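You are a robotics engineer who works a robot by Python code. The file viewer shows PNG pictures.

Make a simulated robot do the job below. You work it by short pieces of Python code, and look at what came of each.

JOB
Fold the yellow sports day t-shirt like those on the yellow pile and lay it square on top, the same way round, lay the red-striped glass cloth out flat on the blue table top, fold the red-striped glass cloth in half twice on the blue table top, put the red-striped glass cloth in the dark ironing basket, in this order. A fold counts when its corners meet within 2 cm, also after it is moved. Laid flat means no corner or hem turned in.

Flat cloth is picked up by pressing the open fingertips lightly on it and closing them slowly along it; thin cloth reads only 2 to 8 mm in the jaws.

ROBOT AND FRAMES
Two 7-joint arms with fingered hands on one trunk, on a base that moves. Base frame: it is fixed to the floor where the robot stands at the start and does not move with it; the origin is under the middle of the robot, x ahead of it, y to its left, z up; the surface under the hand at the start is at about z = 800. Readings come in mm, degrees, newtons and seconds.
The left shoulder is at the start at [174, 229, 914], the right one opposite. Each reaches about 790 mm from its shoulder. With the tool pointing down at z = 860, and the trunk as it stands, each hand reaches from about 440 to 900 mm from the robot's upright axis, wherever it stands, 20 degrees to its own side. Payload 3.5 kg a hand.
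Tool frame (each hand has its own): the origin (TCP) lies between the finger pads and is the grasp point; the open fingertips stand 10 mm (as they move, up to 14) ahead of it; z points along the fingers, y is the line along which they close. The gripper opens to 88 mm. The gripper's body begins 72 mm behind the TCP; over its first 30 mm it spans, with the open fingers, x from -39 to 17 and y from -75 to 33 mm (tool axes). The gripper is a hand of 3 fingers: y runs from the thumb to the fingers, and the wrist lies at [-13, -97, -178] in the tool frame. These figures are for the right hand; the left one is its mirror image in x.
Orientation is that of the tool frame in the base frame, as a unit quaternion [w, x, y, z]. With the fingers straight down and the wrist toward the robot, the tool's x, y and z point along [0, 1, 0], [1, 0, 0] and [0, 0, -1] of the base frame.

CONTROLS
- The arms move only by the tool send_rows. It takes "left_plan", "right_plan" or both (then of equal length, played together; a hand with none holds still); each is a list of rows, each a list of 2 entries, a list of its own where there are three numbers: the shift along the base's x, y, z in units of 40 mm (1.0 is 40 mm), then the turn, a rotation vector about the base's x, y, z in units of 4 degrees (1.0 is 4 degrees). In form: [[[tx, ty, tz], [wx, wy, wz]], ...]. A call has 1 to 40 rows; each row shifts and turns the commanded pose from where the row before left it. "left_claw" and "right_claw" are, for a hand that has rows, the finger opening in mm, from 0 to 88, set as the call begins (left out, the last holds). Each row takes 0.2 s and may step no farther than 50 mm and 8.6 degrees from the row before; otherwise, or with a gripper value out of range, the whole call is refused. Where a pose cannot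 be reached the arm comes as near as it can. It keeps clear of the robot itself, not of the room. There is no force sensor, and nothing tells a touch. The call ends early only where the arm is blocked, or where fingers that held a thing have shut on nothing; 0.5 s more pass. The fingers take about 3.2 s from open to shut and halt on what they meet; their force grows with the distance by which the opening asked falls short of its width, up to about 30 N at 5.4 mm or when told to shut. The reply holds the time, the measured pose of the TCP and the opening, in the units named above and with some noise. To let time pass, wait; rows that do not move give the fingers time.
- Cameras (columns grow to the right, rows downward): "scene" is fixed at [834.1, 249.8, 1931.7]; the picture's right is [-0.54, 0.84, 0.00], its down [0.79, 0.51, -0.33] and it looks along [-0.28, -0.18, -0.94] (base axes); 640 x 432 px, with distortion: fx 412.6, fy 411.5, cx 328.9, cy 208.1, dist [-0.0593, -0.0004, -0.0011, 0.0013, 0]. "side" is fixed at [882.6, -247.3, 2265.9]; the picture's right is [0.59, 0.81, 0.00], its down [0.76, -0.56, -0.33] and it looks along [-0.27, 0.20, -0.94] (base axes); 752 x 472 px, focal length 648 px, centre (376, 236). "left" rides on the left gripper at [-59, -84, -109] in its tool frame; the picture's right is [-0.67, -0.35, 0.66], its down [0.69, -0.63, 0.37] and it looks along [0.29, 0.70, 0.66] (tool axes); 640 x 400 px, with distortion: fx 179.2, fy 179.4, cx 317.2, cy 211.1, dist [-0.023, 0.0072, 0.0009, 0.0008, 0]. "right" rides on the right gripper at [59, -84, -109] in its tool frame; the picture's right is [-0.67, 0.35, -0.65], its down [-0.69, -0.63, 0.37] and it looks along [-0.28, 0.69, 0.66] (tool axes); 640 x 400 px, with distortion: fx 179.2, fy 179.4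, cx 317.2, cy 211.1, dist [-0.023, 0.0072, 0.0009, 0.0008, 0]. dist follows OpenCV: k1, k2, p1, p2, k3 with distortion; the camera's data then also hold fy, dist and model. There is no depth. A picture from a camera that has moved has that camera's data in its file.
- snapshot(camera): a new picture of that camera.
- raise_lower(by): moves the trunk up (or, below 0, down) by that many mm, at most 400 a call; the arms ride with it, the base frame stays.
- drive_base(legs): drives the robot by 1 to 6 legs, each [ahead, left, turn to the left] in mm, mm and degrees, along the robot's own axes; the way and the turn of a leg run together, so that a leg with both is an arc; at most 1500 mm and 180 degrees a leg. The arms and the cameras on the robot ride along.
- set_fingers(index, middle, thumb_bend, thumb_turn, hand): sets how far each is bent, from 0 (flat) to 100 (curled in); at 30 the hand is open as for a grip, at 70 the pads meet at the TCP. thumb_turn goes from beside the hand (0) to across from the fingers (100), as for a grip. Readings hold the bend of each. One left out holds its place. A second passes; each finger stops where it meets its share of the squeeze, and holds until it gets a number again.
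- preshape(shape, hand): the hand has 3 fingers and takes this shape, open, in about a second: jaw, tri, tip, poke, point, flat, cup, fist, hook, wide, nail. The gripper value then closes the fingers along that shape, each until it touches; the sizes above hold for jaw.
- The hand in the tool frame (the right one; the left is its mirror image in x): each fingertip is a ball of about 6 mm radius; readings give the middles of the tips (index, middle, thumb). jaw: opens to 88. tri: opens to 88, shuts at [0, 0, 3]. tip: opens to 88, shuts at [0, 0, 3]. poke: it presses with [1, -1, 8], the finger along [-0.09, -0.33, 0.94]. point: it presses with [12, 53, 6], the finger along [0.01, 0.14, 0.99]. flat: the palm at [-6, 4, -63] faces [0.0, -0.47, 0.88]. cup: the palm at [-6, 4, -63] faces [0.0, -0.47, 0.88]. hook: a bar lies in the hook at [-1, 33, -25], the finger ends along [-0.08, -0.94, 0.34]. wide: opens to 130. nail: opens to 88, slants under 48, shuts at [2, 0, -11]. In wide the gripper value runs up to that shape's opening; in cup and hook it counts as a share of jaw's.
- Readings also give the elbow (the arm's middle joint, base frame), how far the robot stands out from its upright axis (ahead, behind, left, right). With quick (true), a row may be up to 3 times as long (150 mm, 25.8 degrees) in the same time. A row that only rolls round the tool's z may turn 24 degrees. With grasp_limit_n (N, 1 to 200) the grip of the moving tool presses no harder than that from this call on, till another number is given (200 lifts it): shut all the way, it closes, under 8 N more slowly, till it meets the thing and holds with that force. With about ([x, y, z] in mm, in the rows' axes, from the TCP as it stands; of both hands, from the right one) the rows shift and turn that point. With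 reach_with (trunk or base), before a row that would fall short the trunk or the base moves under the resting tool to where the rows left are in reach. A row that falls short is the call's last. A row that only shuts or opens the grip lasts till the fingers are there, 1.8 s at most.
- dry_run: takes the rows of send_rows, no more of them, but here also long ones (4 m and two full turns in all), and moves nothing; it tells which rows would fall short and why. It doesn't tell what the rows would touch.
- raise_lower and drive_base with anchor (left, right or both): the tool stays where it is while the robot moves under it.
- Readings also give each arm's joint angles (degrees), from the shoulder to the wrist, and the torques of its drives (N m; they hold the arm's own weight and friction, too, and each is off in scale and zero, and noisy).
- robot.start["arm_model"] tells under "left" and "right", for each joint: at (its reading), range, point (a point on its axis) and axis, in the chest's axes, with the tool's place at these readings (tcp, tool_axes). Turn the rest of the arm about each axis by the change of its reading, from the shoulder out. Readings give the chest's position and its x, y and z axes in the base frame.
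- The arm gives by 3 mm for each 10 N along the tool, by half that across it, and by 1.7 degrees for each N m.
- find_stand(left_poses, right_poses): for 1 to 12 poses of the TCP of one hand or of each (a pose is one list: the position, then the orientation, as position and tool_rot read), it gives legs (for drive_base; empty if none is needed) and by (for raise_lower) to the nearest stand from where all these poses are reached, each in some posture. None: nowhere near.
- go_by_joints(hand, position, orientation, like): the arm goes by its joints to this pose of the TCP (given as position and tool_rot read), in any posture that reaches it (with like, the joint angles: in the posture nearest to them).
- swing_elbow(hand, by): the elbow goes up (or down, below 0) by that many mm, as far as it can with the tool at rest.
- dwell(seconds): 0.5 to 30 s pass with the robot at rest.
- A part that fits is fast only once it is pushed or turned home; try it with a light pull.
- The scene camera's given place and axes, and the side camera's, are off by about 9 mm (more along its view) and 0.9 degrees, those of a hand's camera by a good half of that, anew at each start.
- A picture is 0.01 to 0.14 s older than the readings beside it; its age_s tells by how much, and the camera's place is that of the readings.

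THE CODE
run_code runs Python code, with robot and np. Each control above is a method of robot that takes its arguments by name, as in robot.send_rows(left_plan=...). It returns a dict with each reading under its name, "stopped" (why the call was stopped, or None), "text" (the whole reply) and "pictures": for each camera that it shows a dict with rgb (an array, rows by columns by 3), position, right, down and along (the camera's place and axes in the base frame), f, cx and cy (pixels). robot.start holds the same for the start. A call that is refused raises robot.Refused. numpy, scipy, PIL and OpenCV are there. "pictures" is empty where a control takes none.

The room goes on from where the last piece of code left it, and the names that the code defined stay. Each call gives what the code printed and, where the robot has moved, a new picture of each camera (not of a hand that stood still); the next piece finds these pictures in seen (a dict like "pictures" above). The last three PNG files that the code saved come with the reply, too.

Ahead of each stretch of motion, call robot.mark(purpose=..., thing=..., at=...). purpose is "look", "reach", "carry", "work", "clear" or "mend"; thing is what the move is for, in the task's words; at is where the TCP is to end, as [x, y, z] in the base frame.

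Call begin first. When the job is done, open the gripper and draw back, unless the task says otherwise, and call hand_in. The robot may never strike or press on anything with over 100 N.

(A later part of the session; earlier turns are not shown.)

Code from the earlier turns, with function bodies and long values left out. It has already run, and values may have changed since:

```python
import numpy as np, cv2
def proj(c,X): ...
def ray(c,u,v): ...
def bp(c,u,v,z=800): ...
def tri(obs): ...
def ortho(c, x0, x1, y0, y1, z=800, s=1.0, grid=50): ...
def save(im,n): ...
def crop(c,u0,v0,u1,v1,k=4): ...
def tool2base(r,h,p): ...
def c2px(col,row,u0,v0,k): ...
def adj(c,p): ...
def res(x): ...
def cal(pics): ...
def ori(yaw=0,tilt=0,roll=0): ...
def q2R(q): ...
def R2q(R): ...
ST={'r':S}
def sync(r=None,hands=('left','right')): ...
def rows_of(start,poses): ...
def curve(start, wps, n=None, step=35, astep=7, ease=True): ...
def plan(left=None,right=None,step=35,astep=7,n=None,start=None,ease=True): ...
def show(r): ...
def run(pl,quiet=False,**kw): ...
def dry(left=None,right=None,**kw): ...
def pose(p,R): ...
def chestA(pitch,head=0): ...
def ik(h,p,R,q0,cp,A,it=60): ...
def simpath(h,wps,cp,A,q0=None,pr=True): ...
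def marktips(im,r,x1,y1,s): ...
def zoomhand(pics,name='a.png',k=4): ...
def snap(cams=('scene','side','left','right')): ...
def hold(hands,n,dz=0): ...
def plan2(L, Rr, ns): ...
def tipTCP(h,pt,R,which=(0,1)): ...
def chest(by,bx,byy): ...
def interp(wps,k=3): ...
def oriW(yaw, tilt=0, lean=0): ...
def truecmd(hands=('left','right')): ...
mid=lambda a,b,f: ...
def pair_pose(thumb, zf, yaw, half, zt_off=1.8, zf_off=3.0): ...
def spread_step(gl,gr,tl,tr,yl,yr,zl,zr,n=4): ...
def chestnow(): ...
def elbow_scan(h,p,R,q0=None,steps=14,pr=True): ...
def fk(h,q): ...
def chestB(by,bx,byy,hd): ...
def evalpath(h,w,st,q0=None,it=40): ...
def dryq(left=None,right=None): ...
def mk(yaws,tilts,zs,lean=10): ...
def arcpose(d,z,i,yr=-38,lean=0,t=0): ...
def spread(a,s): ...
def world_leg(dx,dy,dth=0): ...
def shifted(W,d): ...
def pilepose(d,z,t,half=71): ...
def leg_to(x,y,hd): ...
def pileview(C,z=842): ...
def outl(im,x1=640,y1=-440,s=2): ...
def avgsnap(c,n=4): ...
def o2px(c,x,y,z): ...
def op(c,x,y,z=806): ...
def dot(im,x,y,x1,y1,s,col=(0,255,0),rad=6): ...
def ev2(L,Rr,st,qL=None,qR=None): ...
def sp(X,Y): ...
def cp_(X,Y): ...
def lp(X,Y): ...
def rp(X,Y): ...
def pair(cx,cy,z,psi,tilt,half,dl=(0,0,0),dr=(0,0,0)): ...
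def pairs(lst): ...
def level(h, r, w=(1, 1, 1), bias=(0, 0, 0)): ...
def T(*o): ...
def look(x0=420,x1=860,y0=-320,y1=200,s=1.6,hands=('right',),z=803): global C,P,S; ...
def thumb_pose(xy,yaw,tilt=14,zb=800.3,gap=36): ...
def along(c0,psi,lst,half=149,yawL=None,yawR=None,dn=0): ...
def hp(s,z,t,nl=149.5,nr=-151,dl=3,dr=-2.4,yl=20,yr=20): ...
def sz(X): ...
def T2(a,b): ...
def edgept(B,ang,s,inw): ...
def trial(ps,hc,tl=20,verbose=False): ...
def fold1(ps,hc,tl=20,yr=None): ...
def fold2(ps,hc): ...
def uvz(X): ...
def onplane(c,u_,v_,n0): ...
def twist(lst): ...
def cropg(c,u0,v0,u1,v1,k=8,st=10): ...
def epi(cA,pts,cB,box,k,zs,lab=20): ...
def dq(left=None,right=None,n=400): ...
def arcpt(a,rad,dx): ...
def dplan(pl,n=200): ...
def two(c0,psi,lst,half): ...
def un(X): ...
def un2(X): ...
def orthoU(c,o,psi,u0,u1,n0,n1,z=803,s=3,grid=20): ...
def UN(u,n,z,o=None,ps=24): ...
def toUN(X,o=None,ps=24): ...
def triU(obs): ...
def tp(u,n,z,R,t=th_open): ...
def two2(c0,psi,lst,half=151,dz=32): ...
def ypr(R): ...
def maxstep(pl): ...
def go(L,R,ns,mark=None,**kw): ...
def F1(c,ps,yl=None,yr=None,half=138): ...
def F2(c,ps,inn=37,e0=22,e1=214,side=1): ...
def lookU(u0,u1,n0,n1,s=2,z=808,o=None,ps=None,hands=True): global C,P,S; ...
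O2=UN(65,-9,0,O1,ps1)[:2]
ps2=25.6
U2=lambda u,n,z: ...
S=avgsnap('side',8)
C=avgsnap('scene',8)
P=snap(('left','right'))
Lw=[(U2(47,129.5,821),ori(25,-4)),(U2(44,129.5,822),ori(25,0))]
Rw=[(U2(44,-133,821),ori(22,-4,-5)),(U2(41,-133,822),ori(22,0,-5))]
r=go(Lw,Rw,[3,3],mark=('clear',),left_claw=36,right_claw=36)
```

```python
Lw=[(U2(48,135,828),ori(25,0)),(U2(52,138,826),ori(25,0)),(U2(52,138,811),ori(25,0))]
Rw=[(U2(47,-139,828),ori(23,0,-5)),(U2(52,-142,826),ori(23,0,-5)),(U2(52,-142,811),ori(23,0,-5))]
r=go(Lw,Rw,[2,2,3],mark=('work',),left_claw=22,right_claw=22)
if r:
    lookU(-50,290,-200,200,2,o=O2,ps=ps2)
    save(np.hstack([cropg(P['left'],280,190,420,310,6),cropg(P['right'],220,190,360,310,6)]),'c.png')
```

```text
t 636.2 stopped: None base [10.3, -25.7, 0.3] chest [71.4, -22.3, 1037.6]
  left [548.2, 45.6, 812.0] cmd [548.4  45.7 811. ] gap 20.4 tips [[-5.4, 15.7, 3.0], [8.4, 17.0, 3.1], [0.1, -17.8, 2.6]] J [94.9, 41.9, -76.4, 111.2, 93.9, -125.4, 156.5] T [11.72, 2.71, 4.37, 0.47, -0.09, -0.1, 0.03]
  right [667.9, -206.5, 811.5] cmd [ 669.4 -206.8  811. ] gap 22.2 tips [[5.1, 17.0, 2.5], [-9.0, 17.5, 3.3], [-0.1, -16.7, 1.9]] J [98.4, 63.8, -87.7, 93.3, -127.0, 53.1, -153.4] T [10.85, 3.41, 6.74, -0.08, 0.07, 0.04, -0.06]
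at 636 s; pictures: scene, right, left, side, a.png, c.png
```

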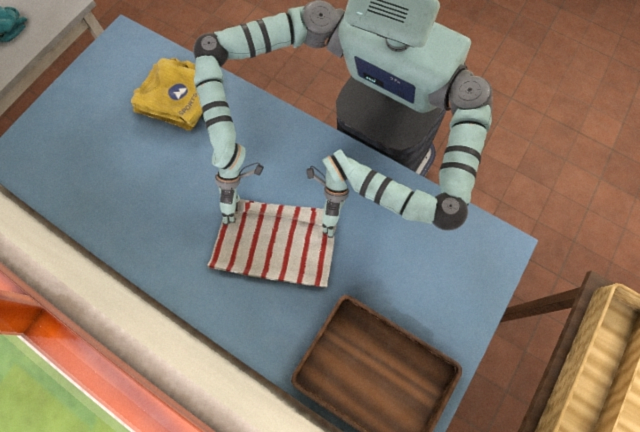

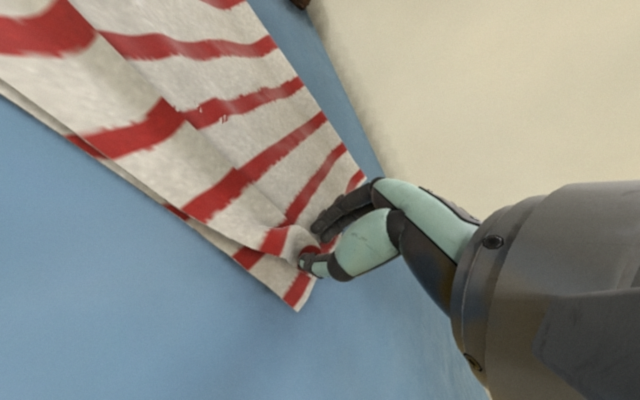

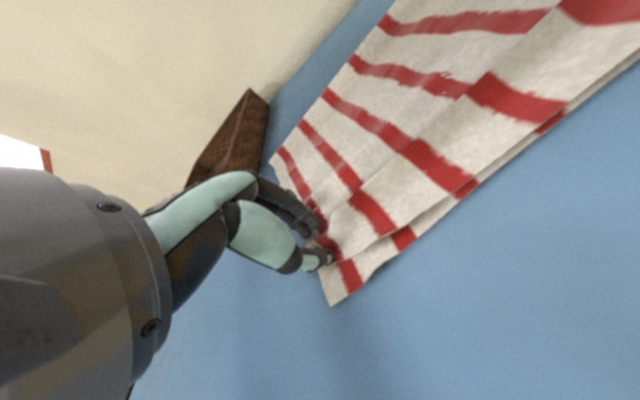

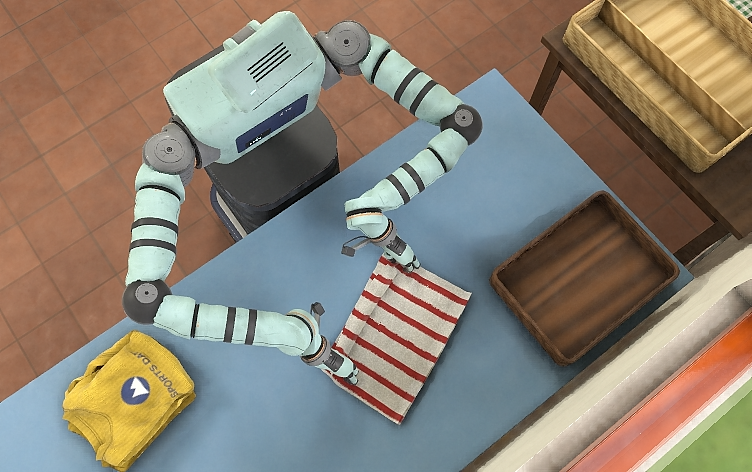

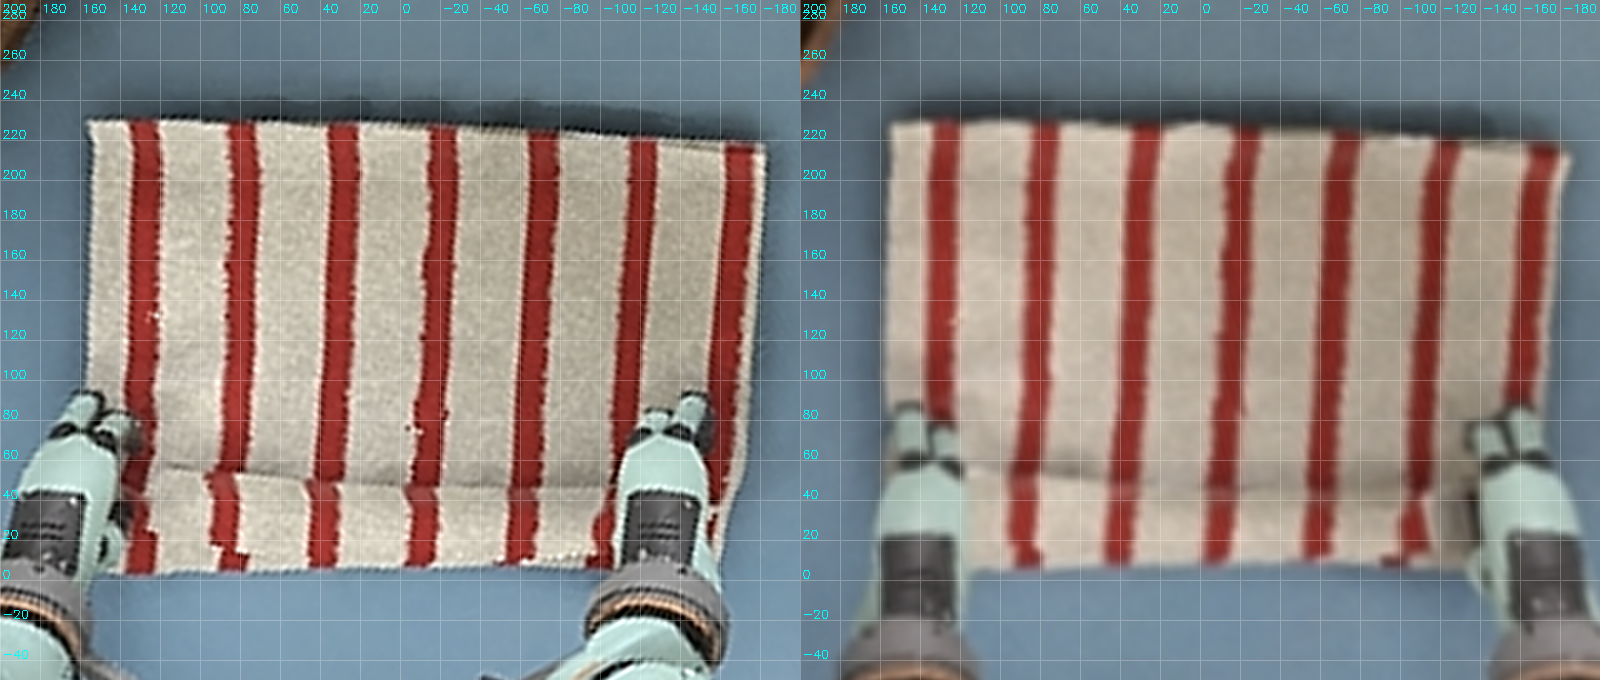

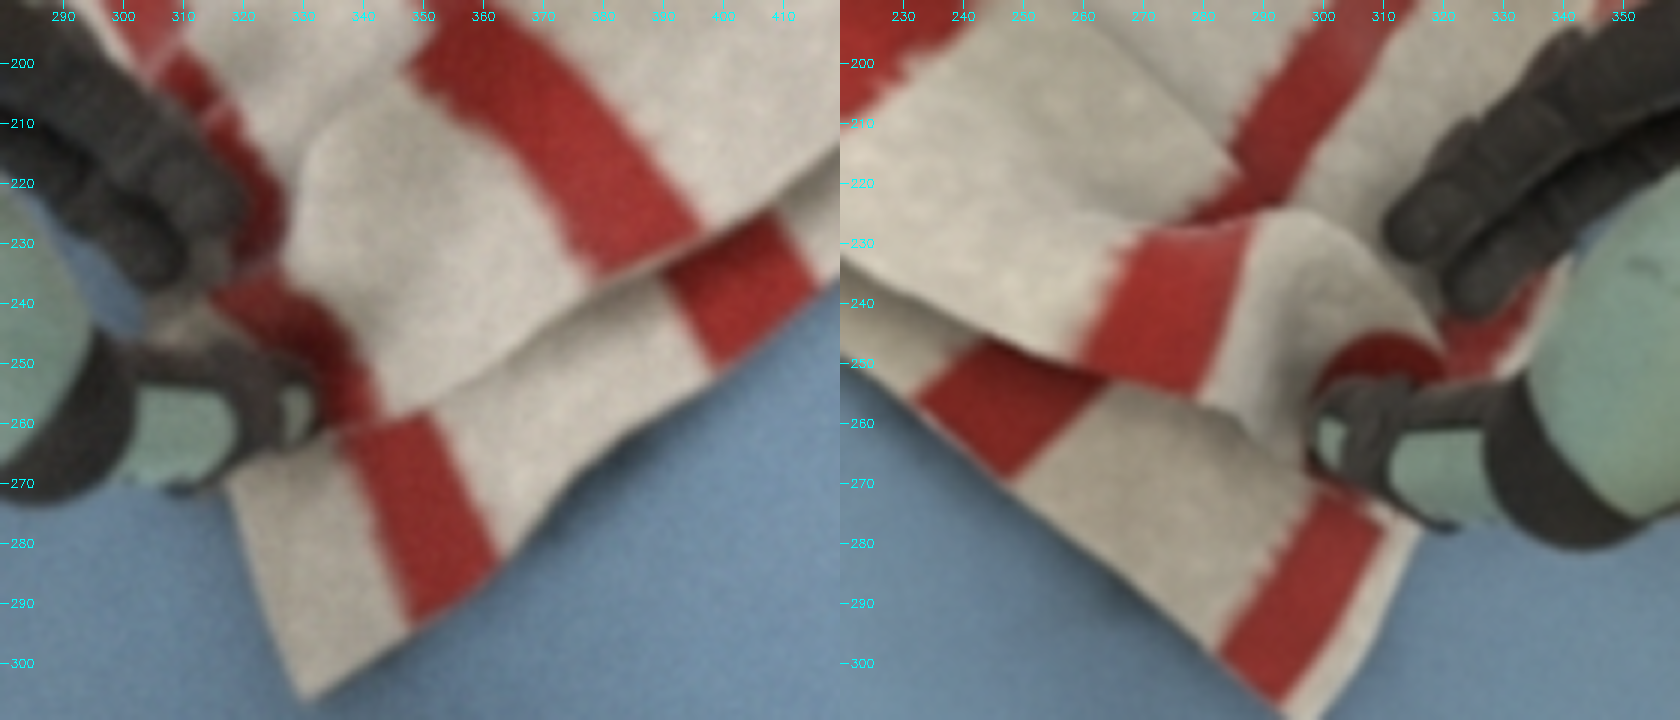

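```python
Lw=[(U2(51,138,810),ori(25,0)),(U2(40,139,810),ori(25,0)),(U2(40,139,810),ori(25,0))]
Rw=[(U2(51,-142,809.7),ori(23,0,-5)),(U2(41,-142,809.7),ori(23,0,-5)),(U2(41,-142,809.7),ori(23,0,-5))]
r=go(Lw,Rw,[1,4,1],left_claw=45,right_claw=45)
if r:
    lookU(-50,290,-200,200,2,o=O2,ps=ps2)
    save(np.hstack([cropg(P['left'],280,190,420,310,6),cropg(P['right'],220,190,360,310,6)]),'c.png')
```

```text
t 637.9 stopped: None base [10.3, -25.7, 0.3] chest [71.8, -22.2, 1037.4]
  left [536.9, 41.6, 810.4] cmd [537.2  41.4 810. ] gap 18.5 tips [[-4.6, 9.5, 0.3], [8.7, 15.2, 1.6], [-1.2, -6.1, 0.5]] J [95.7, 41.5, -77.7, 113.1, 95.3, -126.6, 159.9] T [12.95, 2.81, 5.25, 0.4, -0.21, -0.28, 0.06]
  right [658.5, -211.2, 810.5] cmd [ 659.5 -211.6  809.7] gap 18.1 tips [[4.1, 8.6, 1.1], [-8.9, 11.9, 2.4], [1.0, -8.9, -0.2]] J [98.1, 65.7, -87.8, 96.2, -128.3, 53.2, -151.9] T [10.33, 3.24, 7.23, -0.68, -0.04, -0.15, -0.04]
at 638 s; pictures: scene, right, left, side, a.png, c.png
```

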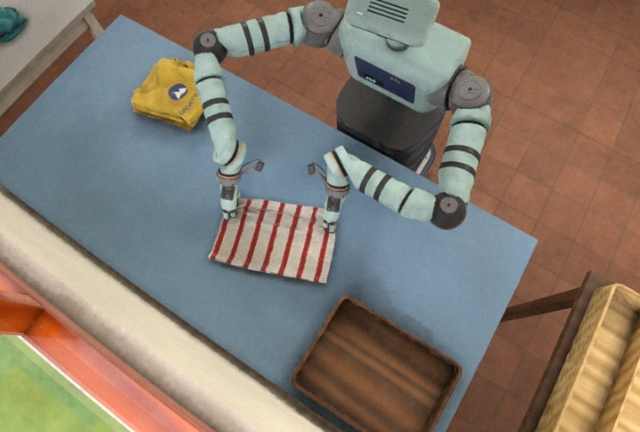

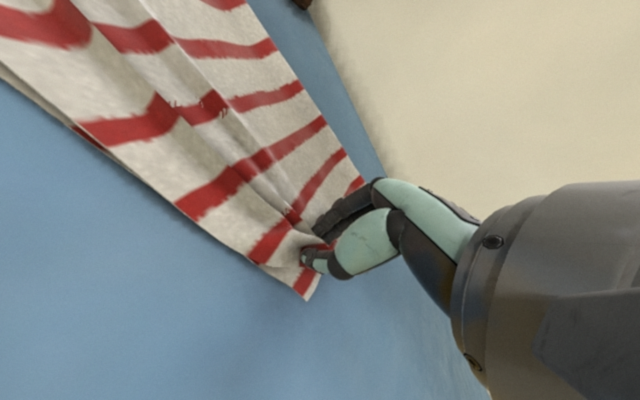

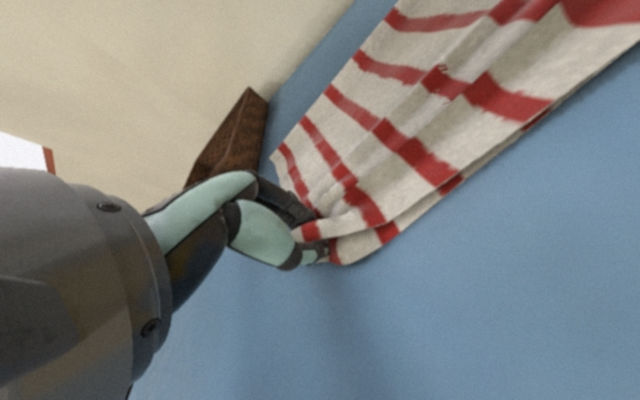

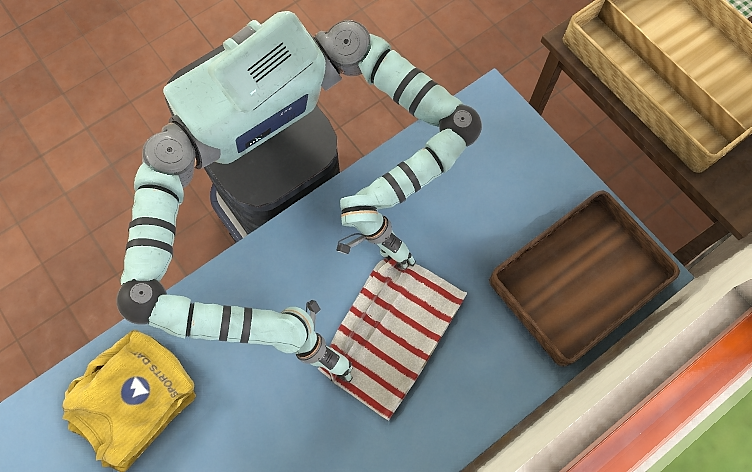

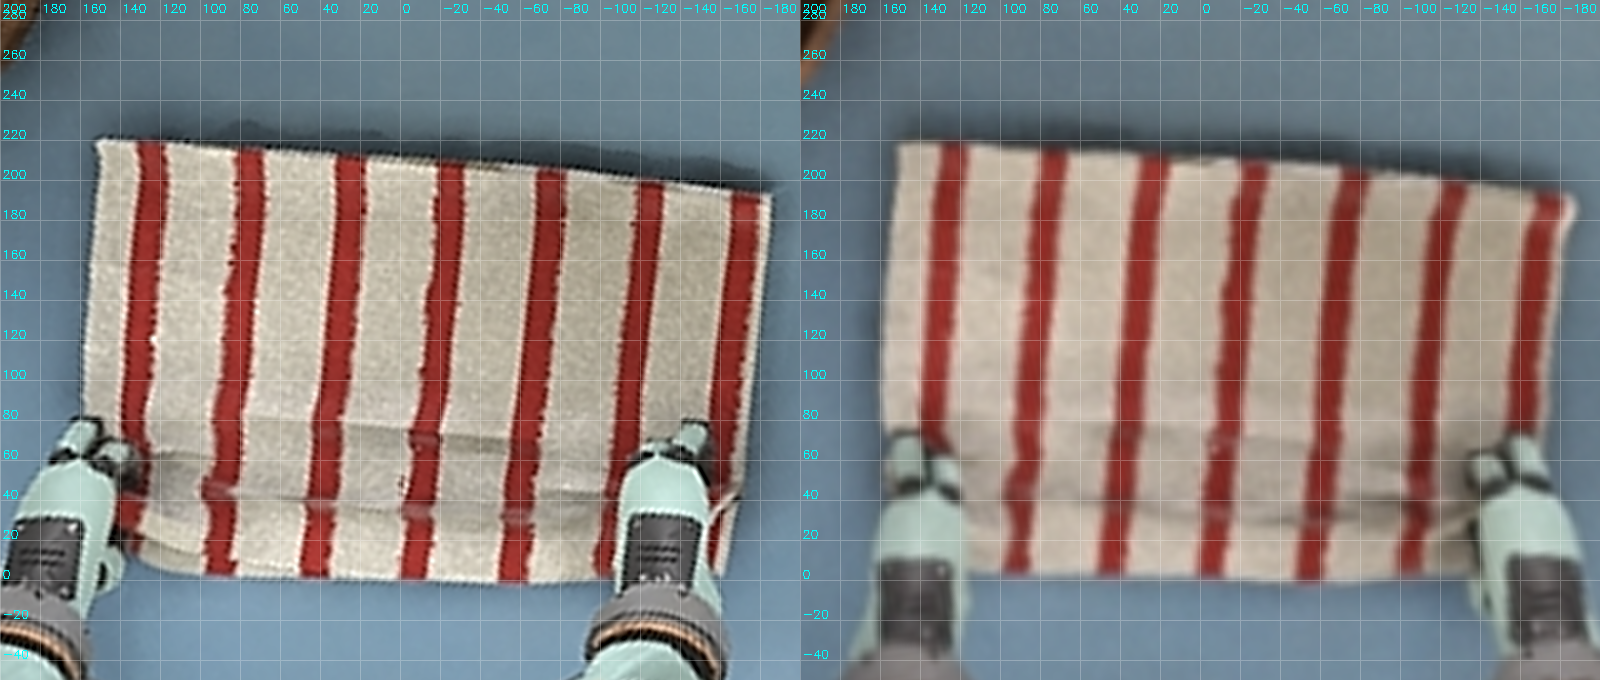

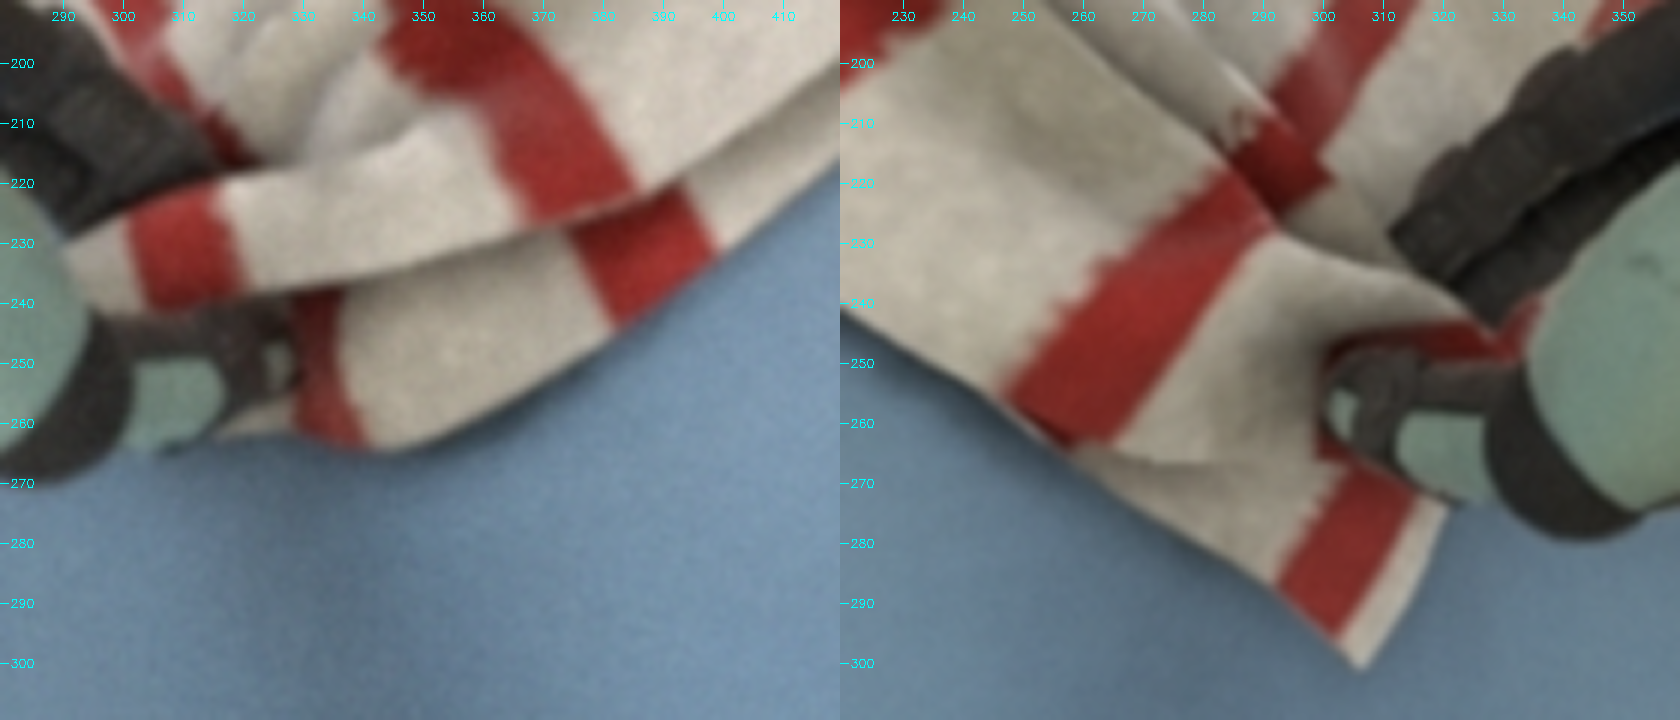

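```python
Lw=[(U2(40,139,816),ori(25,0)),(U2(40,139,850),ori(24,0))]
Rw=[(U2(41,-142,816),ori(23,0,-5)),(U2(41,-142,850),ori(21,2,-4))]
r=go(Lw,Rw,[3,3],mark=('mend',))
if r:
    lookU(-50,290,-200,200,2,o=O2,ps=ps2)
    save(np.hstack([cropg(P['left'],290,170,430,310,5.7),cropg(P['right'],210,170,350,310,5.7)]),'c.png')
```

```text
t 640.1 stopped: None base [10.3, -25.7, 0.3] chest [71.8, -22.3, 1037.4]
  left [537.0, 41.6, 850.2] cmd [537.2  41.4 850. ] gap 42.5 tips [[-5.3, 28.0, 3.1], [8.7, 27.8, 3.1], [-0.2, -29.1, 2.3]] J [101.1, 43.6, -76.5, 114.2, 102.1, -127.8, 159.7] T [13.83, 3.75, 5.81, -0.33, -0.26, -0.26, 0.01]
  right [658.4, -212.0, 850.6] cmd [ 659.5 -211.6  850. ] gap 20.7 tips [[4.9, 17.6, 4.4], [-8.8, 16.7, 2.9], [0.0, -17.7, 3.0]] J [101.1, 68.6, -86.2, 98.9, -127.4, 55.8, -151.0] T [10.56, 2.72, 7.87, -0.89, -0.1, -0.24, -0.04]
at 640 s; pictures: scene, right, left, side, a.png, c.png
```

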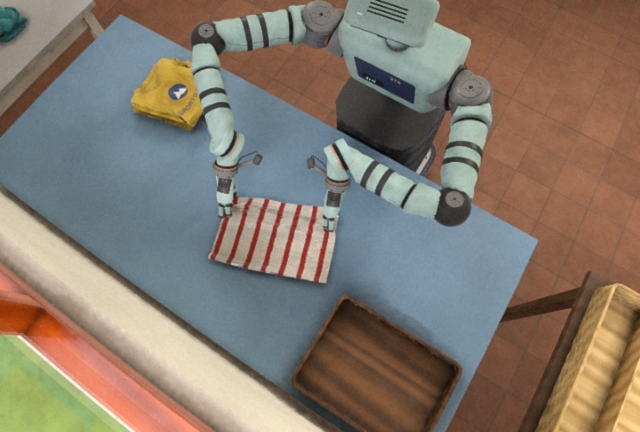

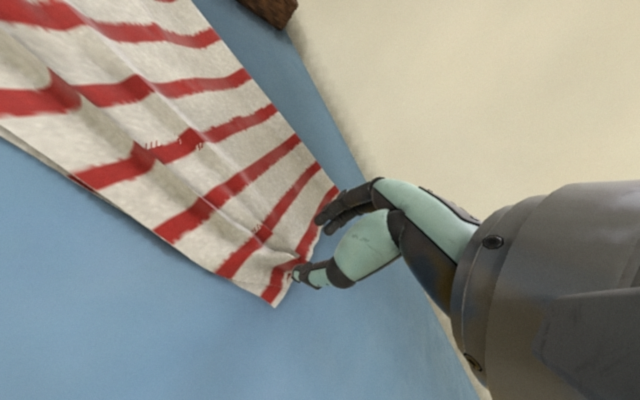

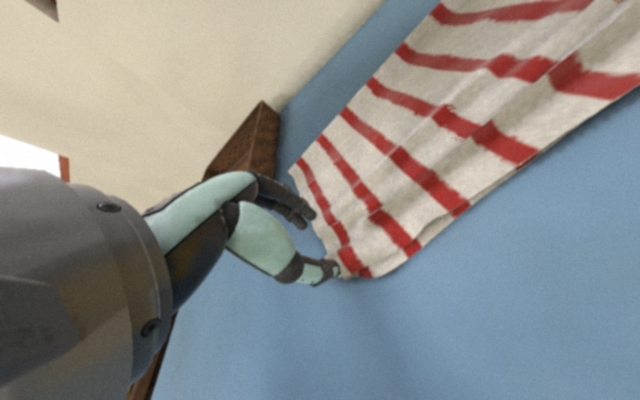

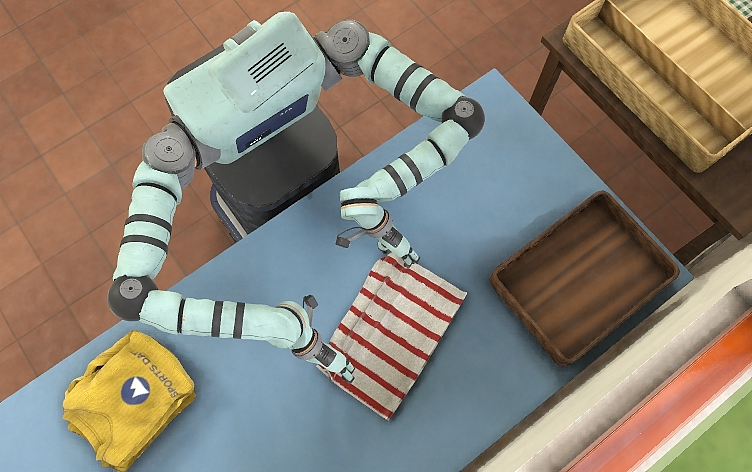

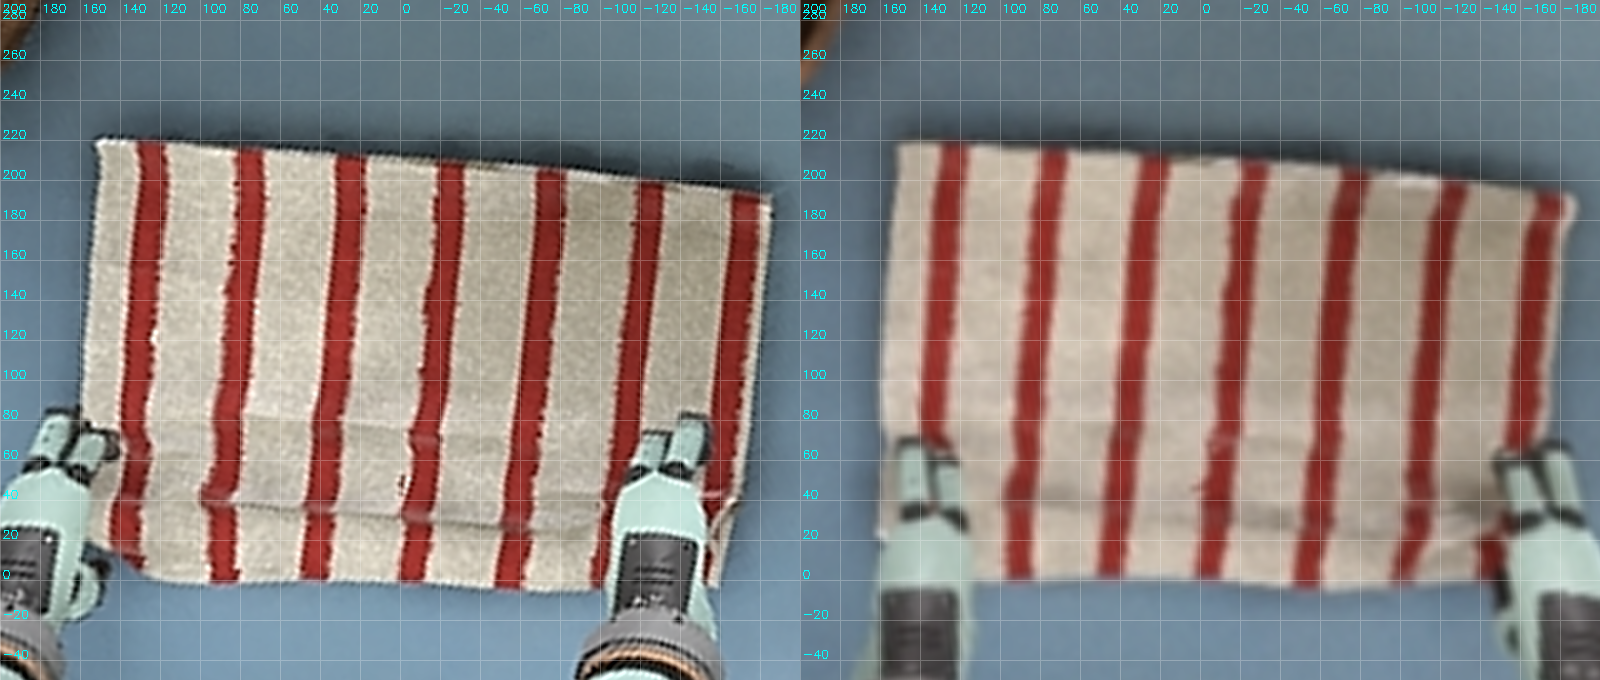

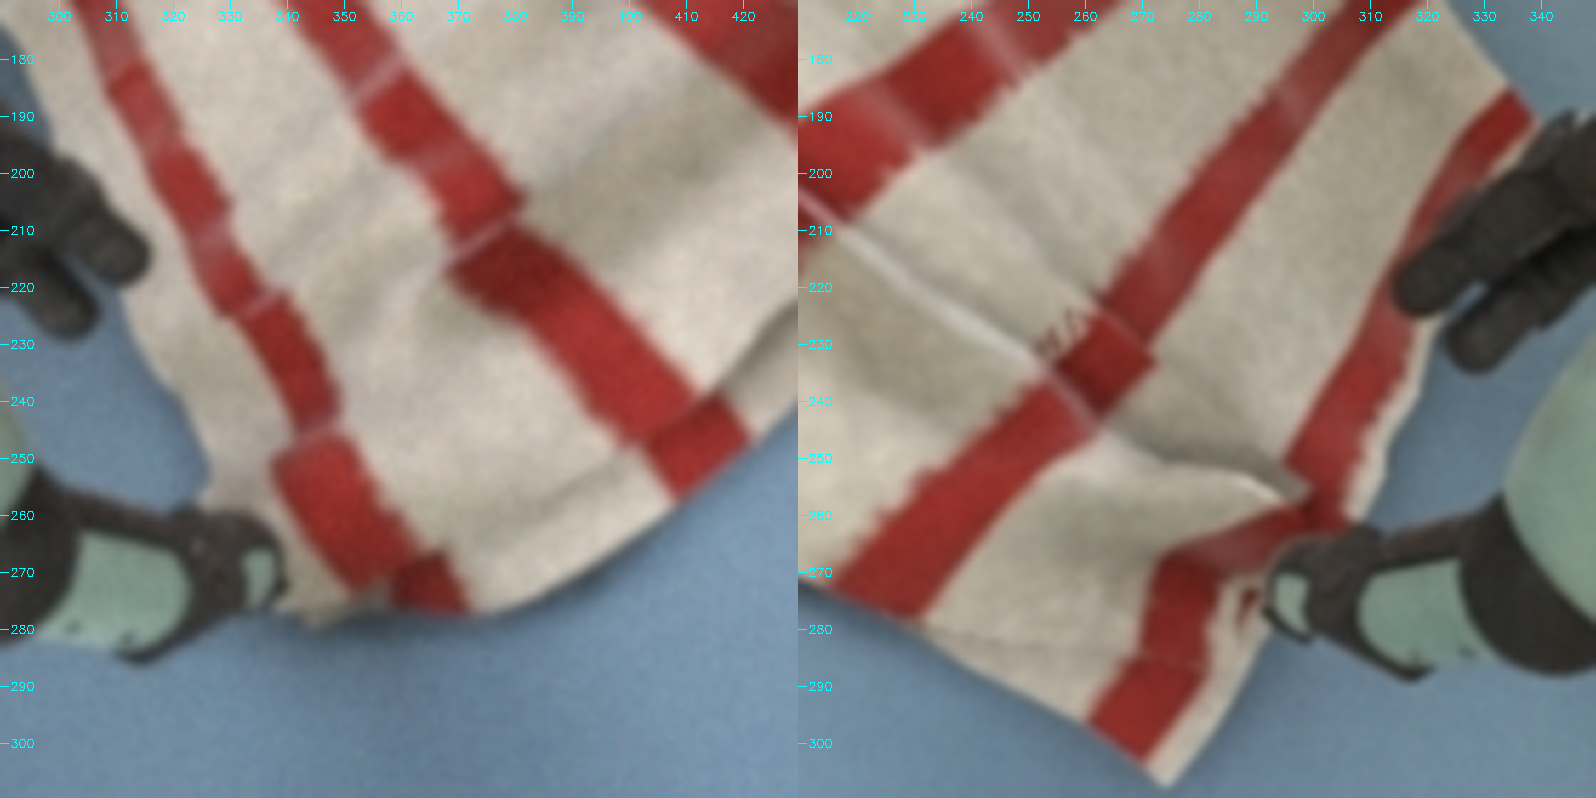

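```python
L_=P['left'];R_=P['right']
for z in (806,810,815):
    print(z,'Ltop s1 outer',toUN(bp(L_,352,274.5,z),O2,ps2),'Llow tip',toUN(bp(L_,344,280,z),O2,ps2),'Llow s1 outer',toUN(bp(L_,359,277,z),O2,ps2),'| Rtop tip',toUN(bp(R_,284,287,z),O2,ps2),'Rlow',toUN(bp(R_,274.5,308,z),O2,ps2))
save(np.hstack([orthoU(S,O2,ps2,-20,80,100,190,z=808,s=6,grid=10),orthoU(C,O2,ps2,-20,80,100,190,z=808,s=6,grid=10),orthoU(S,O2,ps2,-20,80,-190,-110,z=808,s=6,grid=10)]),'b.png')
PL=avgsnap('left',6); PR=avgsnap('right',6)
save(np.hstack([cropg(PL,315,235,385,295,11),cropg(PR,250,255,320,315,11)]),'c.png')
```

```text
806 Ltop s1 outer [ 18.6 145.9 806. ] Llow tip [ 19.5 155.8 806. ] Llow s1 outer [ 12.7 141.3 806. ] | Rtop tip [  15.4 -156.2  806. ] Rlow [  -4.  -155.3  806. ]
810 Ltop s1 outer [ 16.8 144.2 810. ] Llow tip [ 17.7 153.9 810. ] Llow s1 outer [ 11.1 139.7 810. ] | Rtop tip [  13.9 -153.8  810. ] Rlow [  -5.  -152.9  810. ]
815 Ltop s1 outer [ 14.6 142.1 815. ] Llow tip [ 15.5 151.4 815. ] Llow s1 outer [  9.2 137.8 815. ] | Rtop tip [  11.9 -150.8  815. ] Rlow [  -6.4 -150.   815. ]
at 640 s; pictures: b.png, c.png
```

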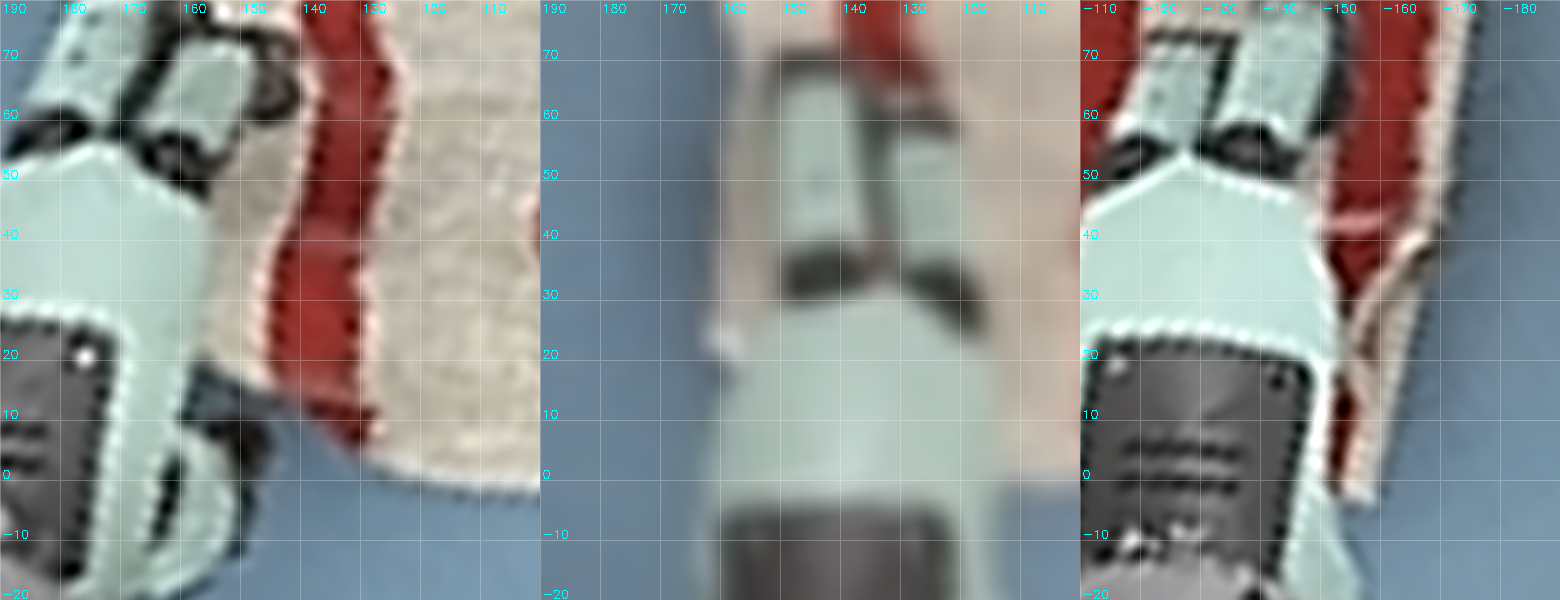

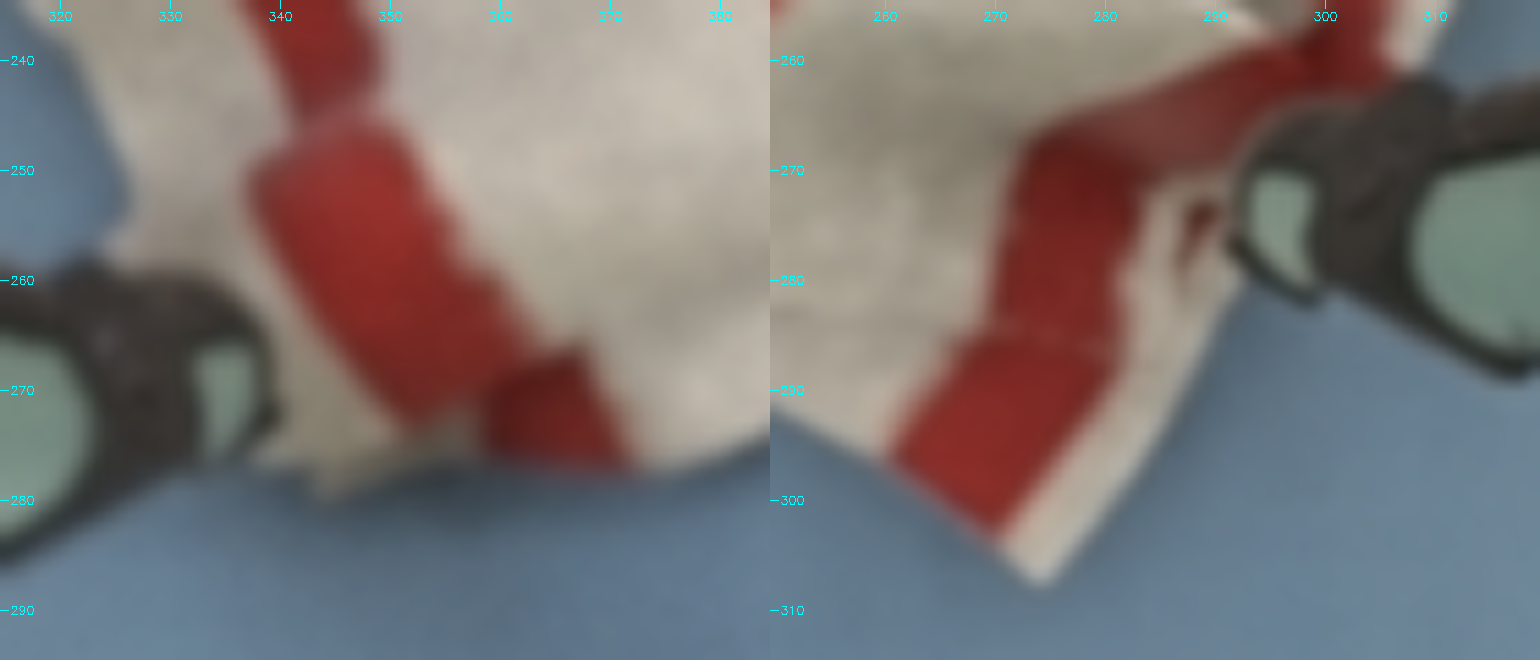

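```python
Lw=[(U2(120,160,885),ori(-20,3)),(U2(205,150,868),ori(-72,2))]
Rw=[(U2(10,-30,895),ori(-18,4,-3)),(U2(30,148,868),ori(-58,2,-4))]
pl=plan2(Lw,Rw,[6,7]); print(maxstep(pl),dplan(pl))
for sp_ in (0,6,10):
    print(sp_,dq(Lw+[(U2(198,118,809),ori(-66-sp_,0))],Rw+[(U2(38,121,809),ori(-66+sp_,0,-5))],n=220))
```

```text
(np.float64(30.7), np.float64(7.4)) every row is in reach
0 every row is in reach
6 every row is in reach
10 every row is in reach
at 640 s; pictures: scene, side
```

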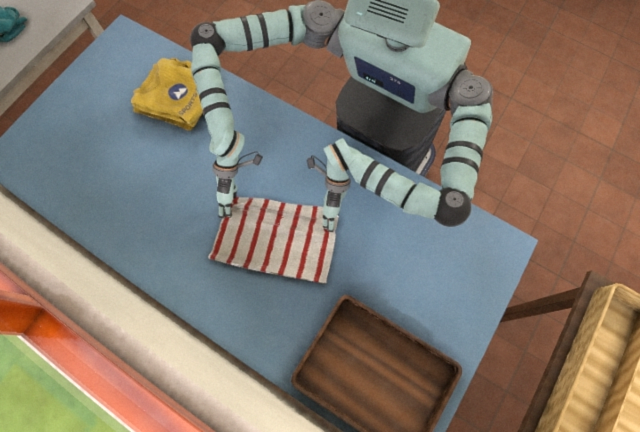

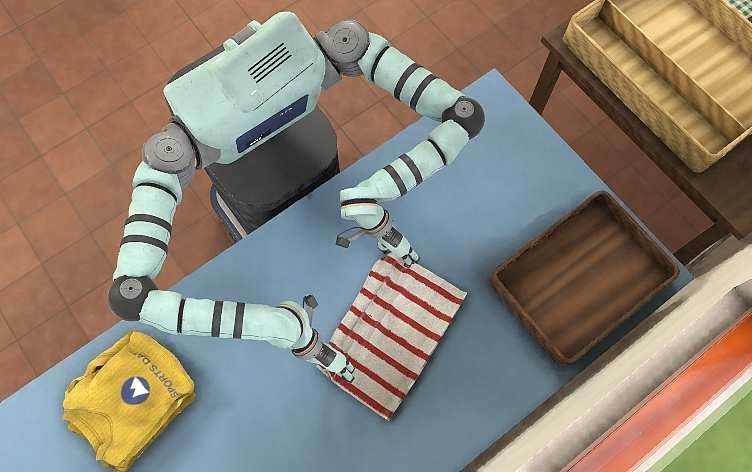

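```python
r=go(Lw,Rw,[6,7],mark=('reach',),left_claw=34,right_claw=34)
if r:
    print(r['left_elbow'],r['right_elbow'])
    lookU(-50,290,-200,200,2,o=O2,ps=ps2)
    save(np.hstack([crop(P['left'],240,60,640,400,2),crop(P['right'],0,60,400,400,2)]),'c.png')
```

```text
t 644.1 stopped: None base [10.3, -25.7, 0.3] chest [71.7, -20.3, 1039.1]
  left [681.3, 123.9, 868.1] cmd [681.2 122.6 868. ] gap 34.4 tips [[-5.4, 23.0, 3.0], [9.1, 22.5, 2.4], [0.0, -24.7, 1.9]] J [82.2, 44.9, -39.5, 64.3, 120.1, -89.6, -16.7] T [16.2, 6.09, 4.88, 2.2, 0.27, 0.3, 0.07]
  right [524.0, 46.0, 867.9] cmd [524.3  45.2 868. ] gap 33.7 tips [[4.7, 22.3, 2.7], [-9.4, 22.9, 4.2], [-0.4, -24.1, 3.0]] J [125.6, 9.9, -95.7, 71.8, -137.2, 132.7, -89.0] T [11.32, 4.92, 5.75, -1.61, -0.24, 0.03, 0.07]
[398.0, 337.0, 984.0] [401.0, -138.0, 1122.0]
at 644 s; pictures: scene, right, left, side, a.png, c.png
```

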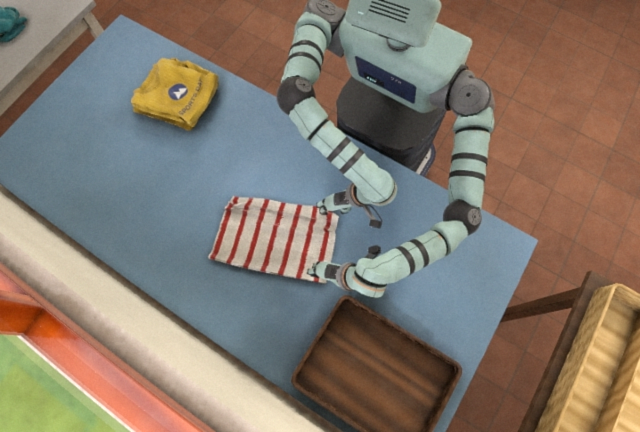

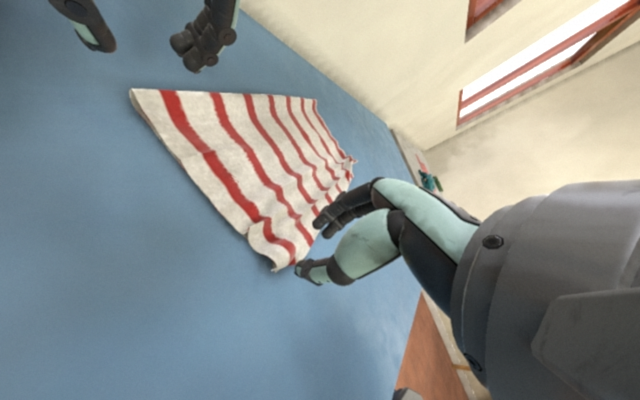

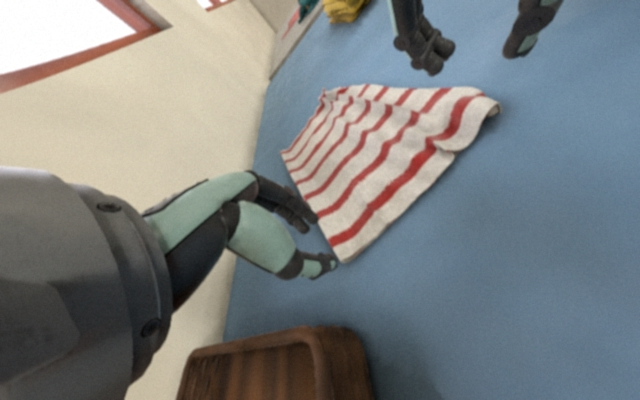

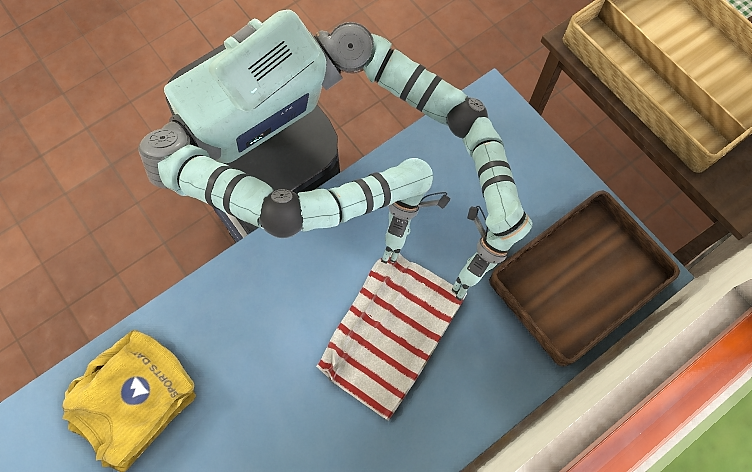

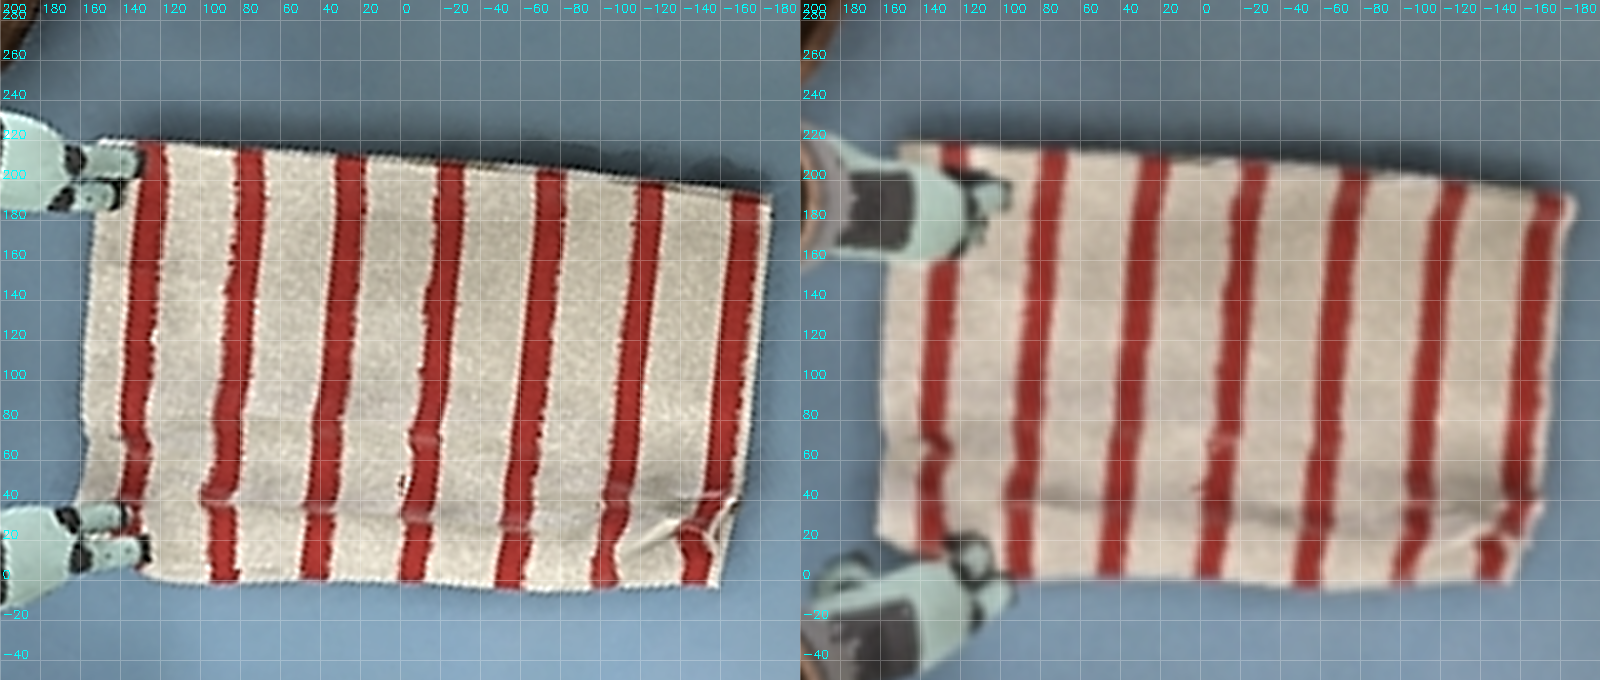

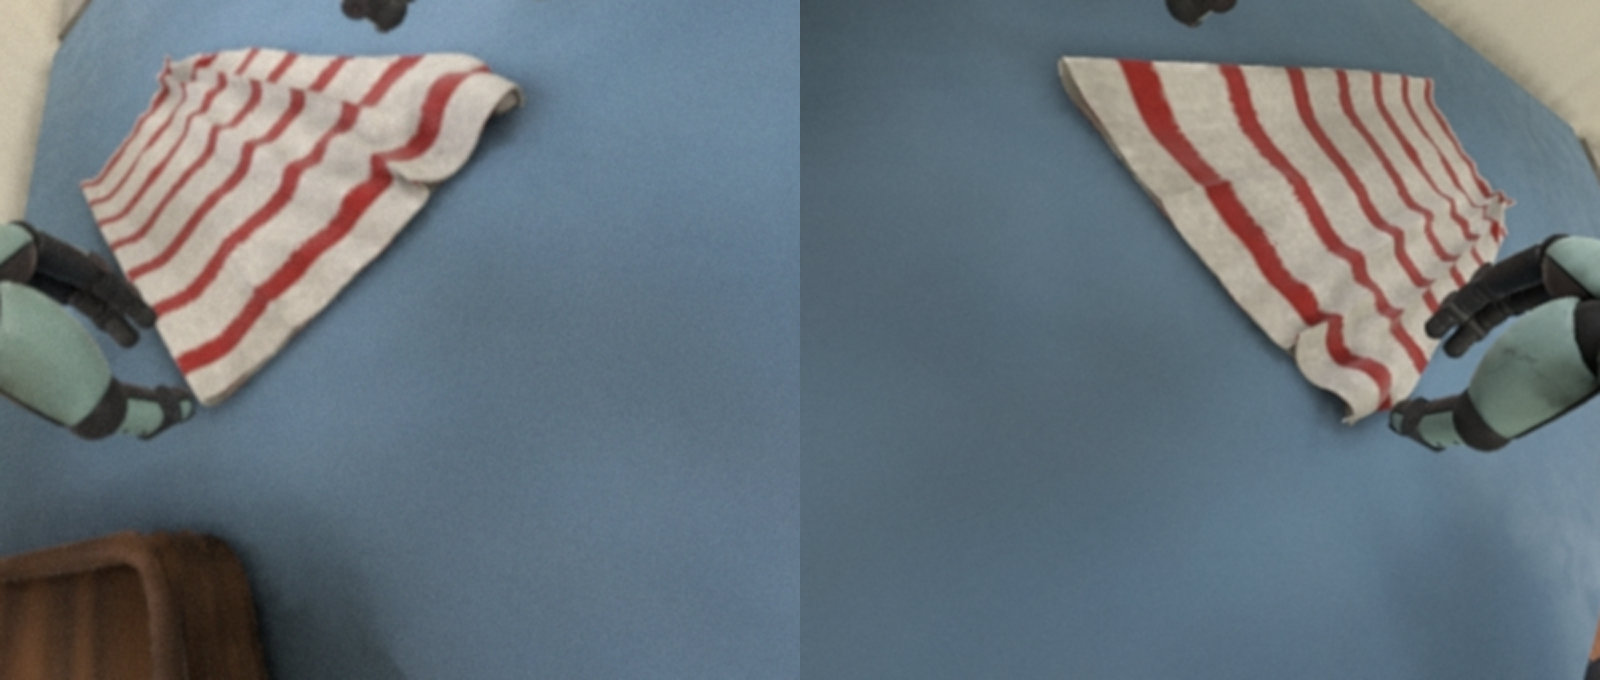

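```python
PL=avgsnap('left',6); PR=avgsnap('right',6)
save(np.hstack([cropg(PL,420,75,520,175,8),cropg(PR,220,195,320,295,8)]),'c.png')
save(np.hstack([cropg(PL,310,200,410,280,8),cropg(PR,115,75,215,155,8)]),'b.png')
save(np.hstack([orthoU(S,O2,ps2,-20,80,-190,-90,z=808,s=7,grid=10),orthoU(C,O2,ps2,-20,80,-190,-90,z=808,s=7,grid=10)]),'a.png')
```

```text
at 644 s; pictures: c.png, b.png, a.png
```

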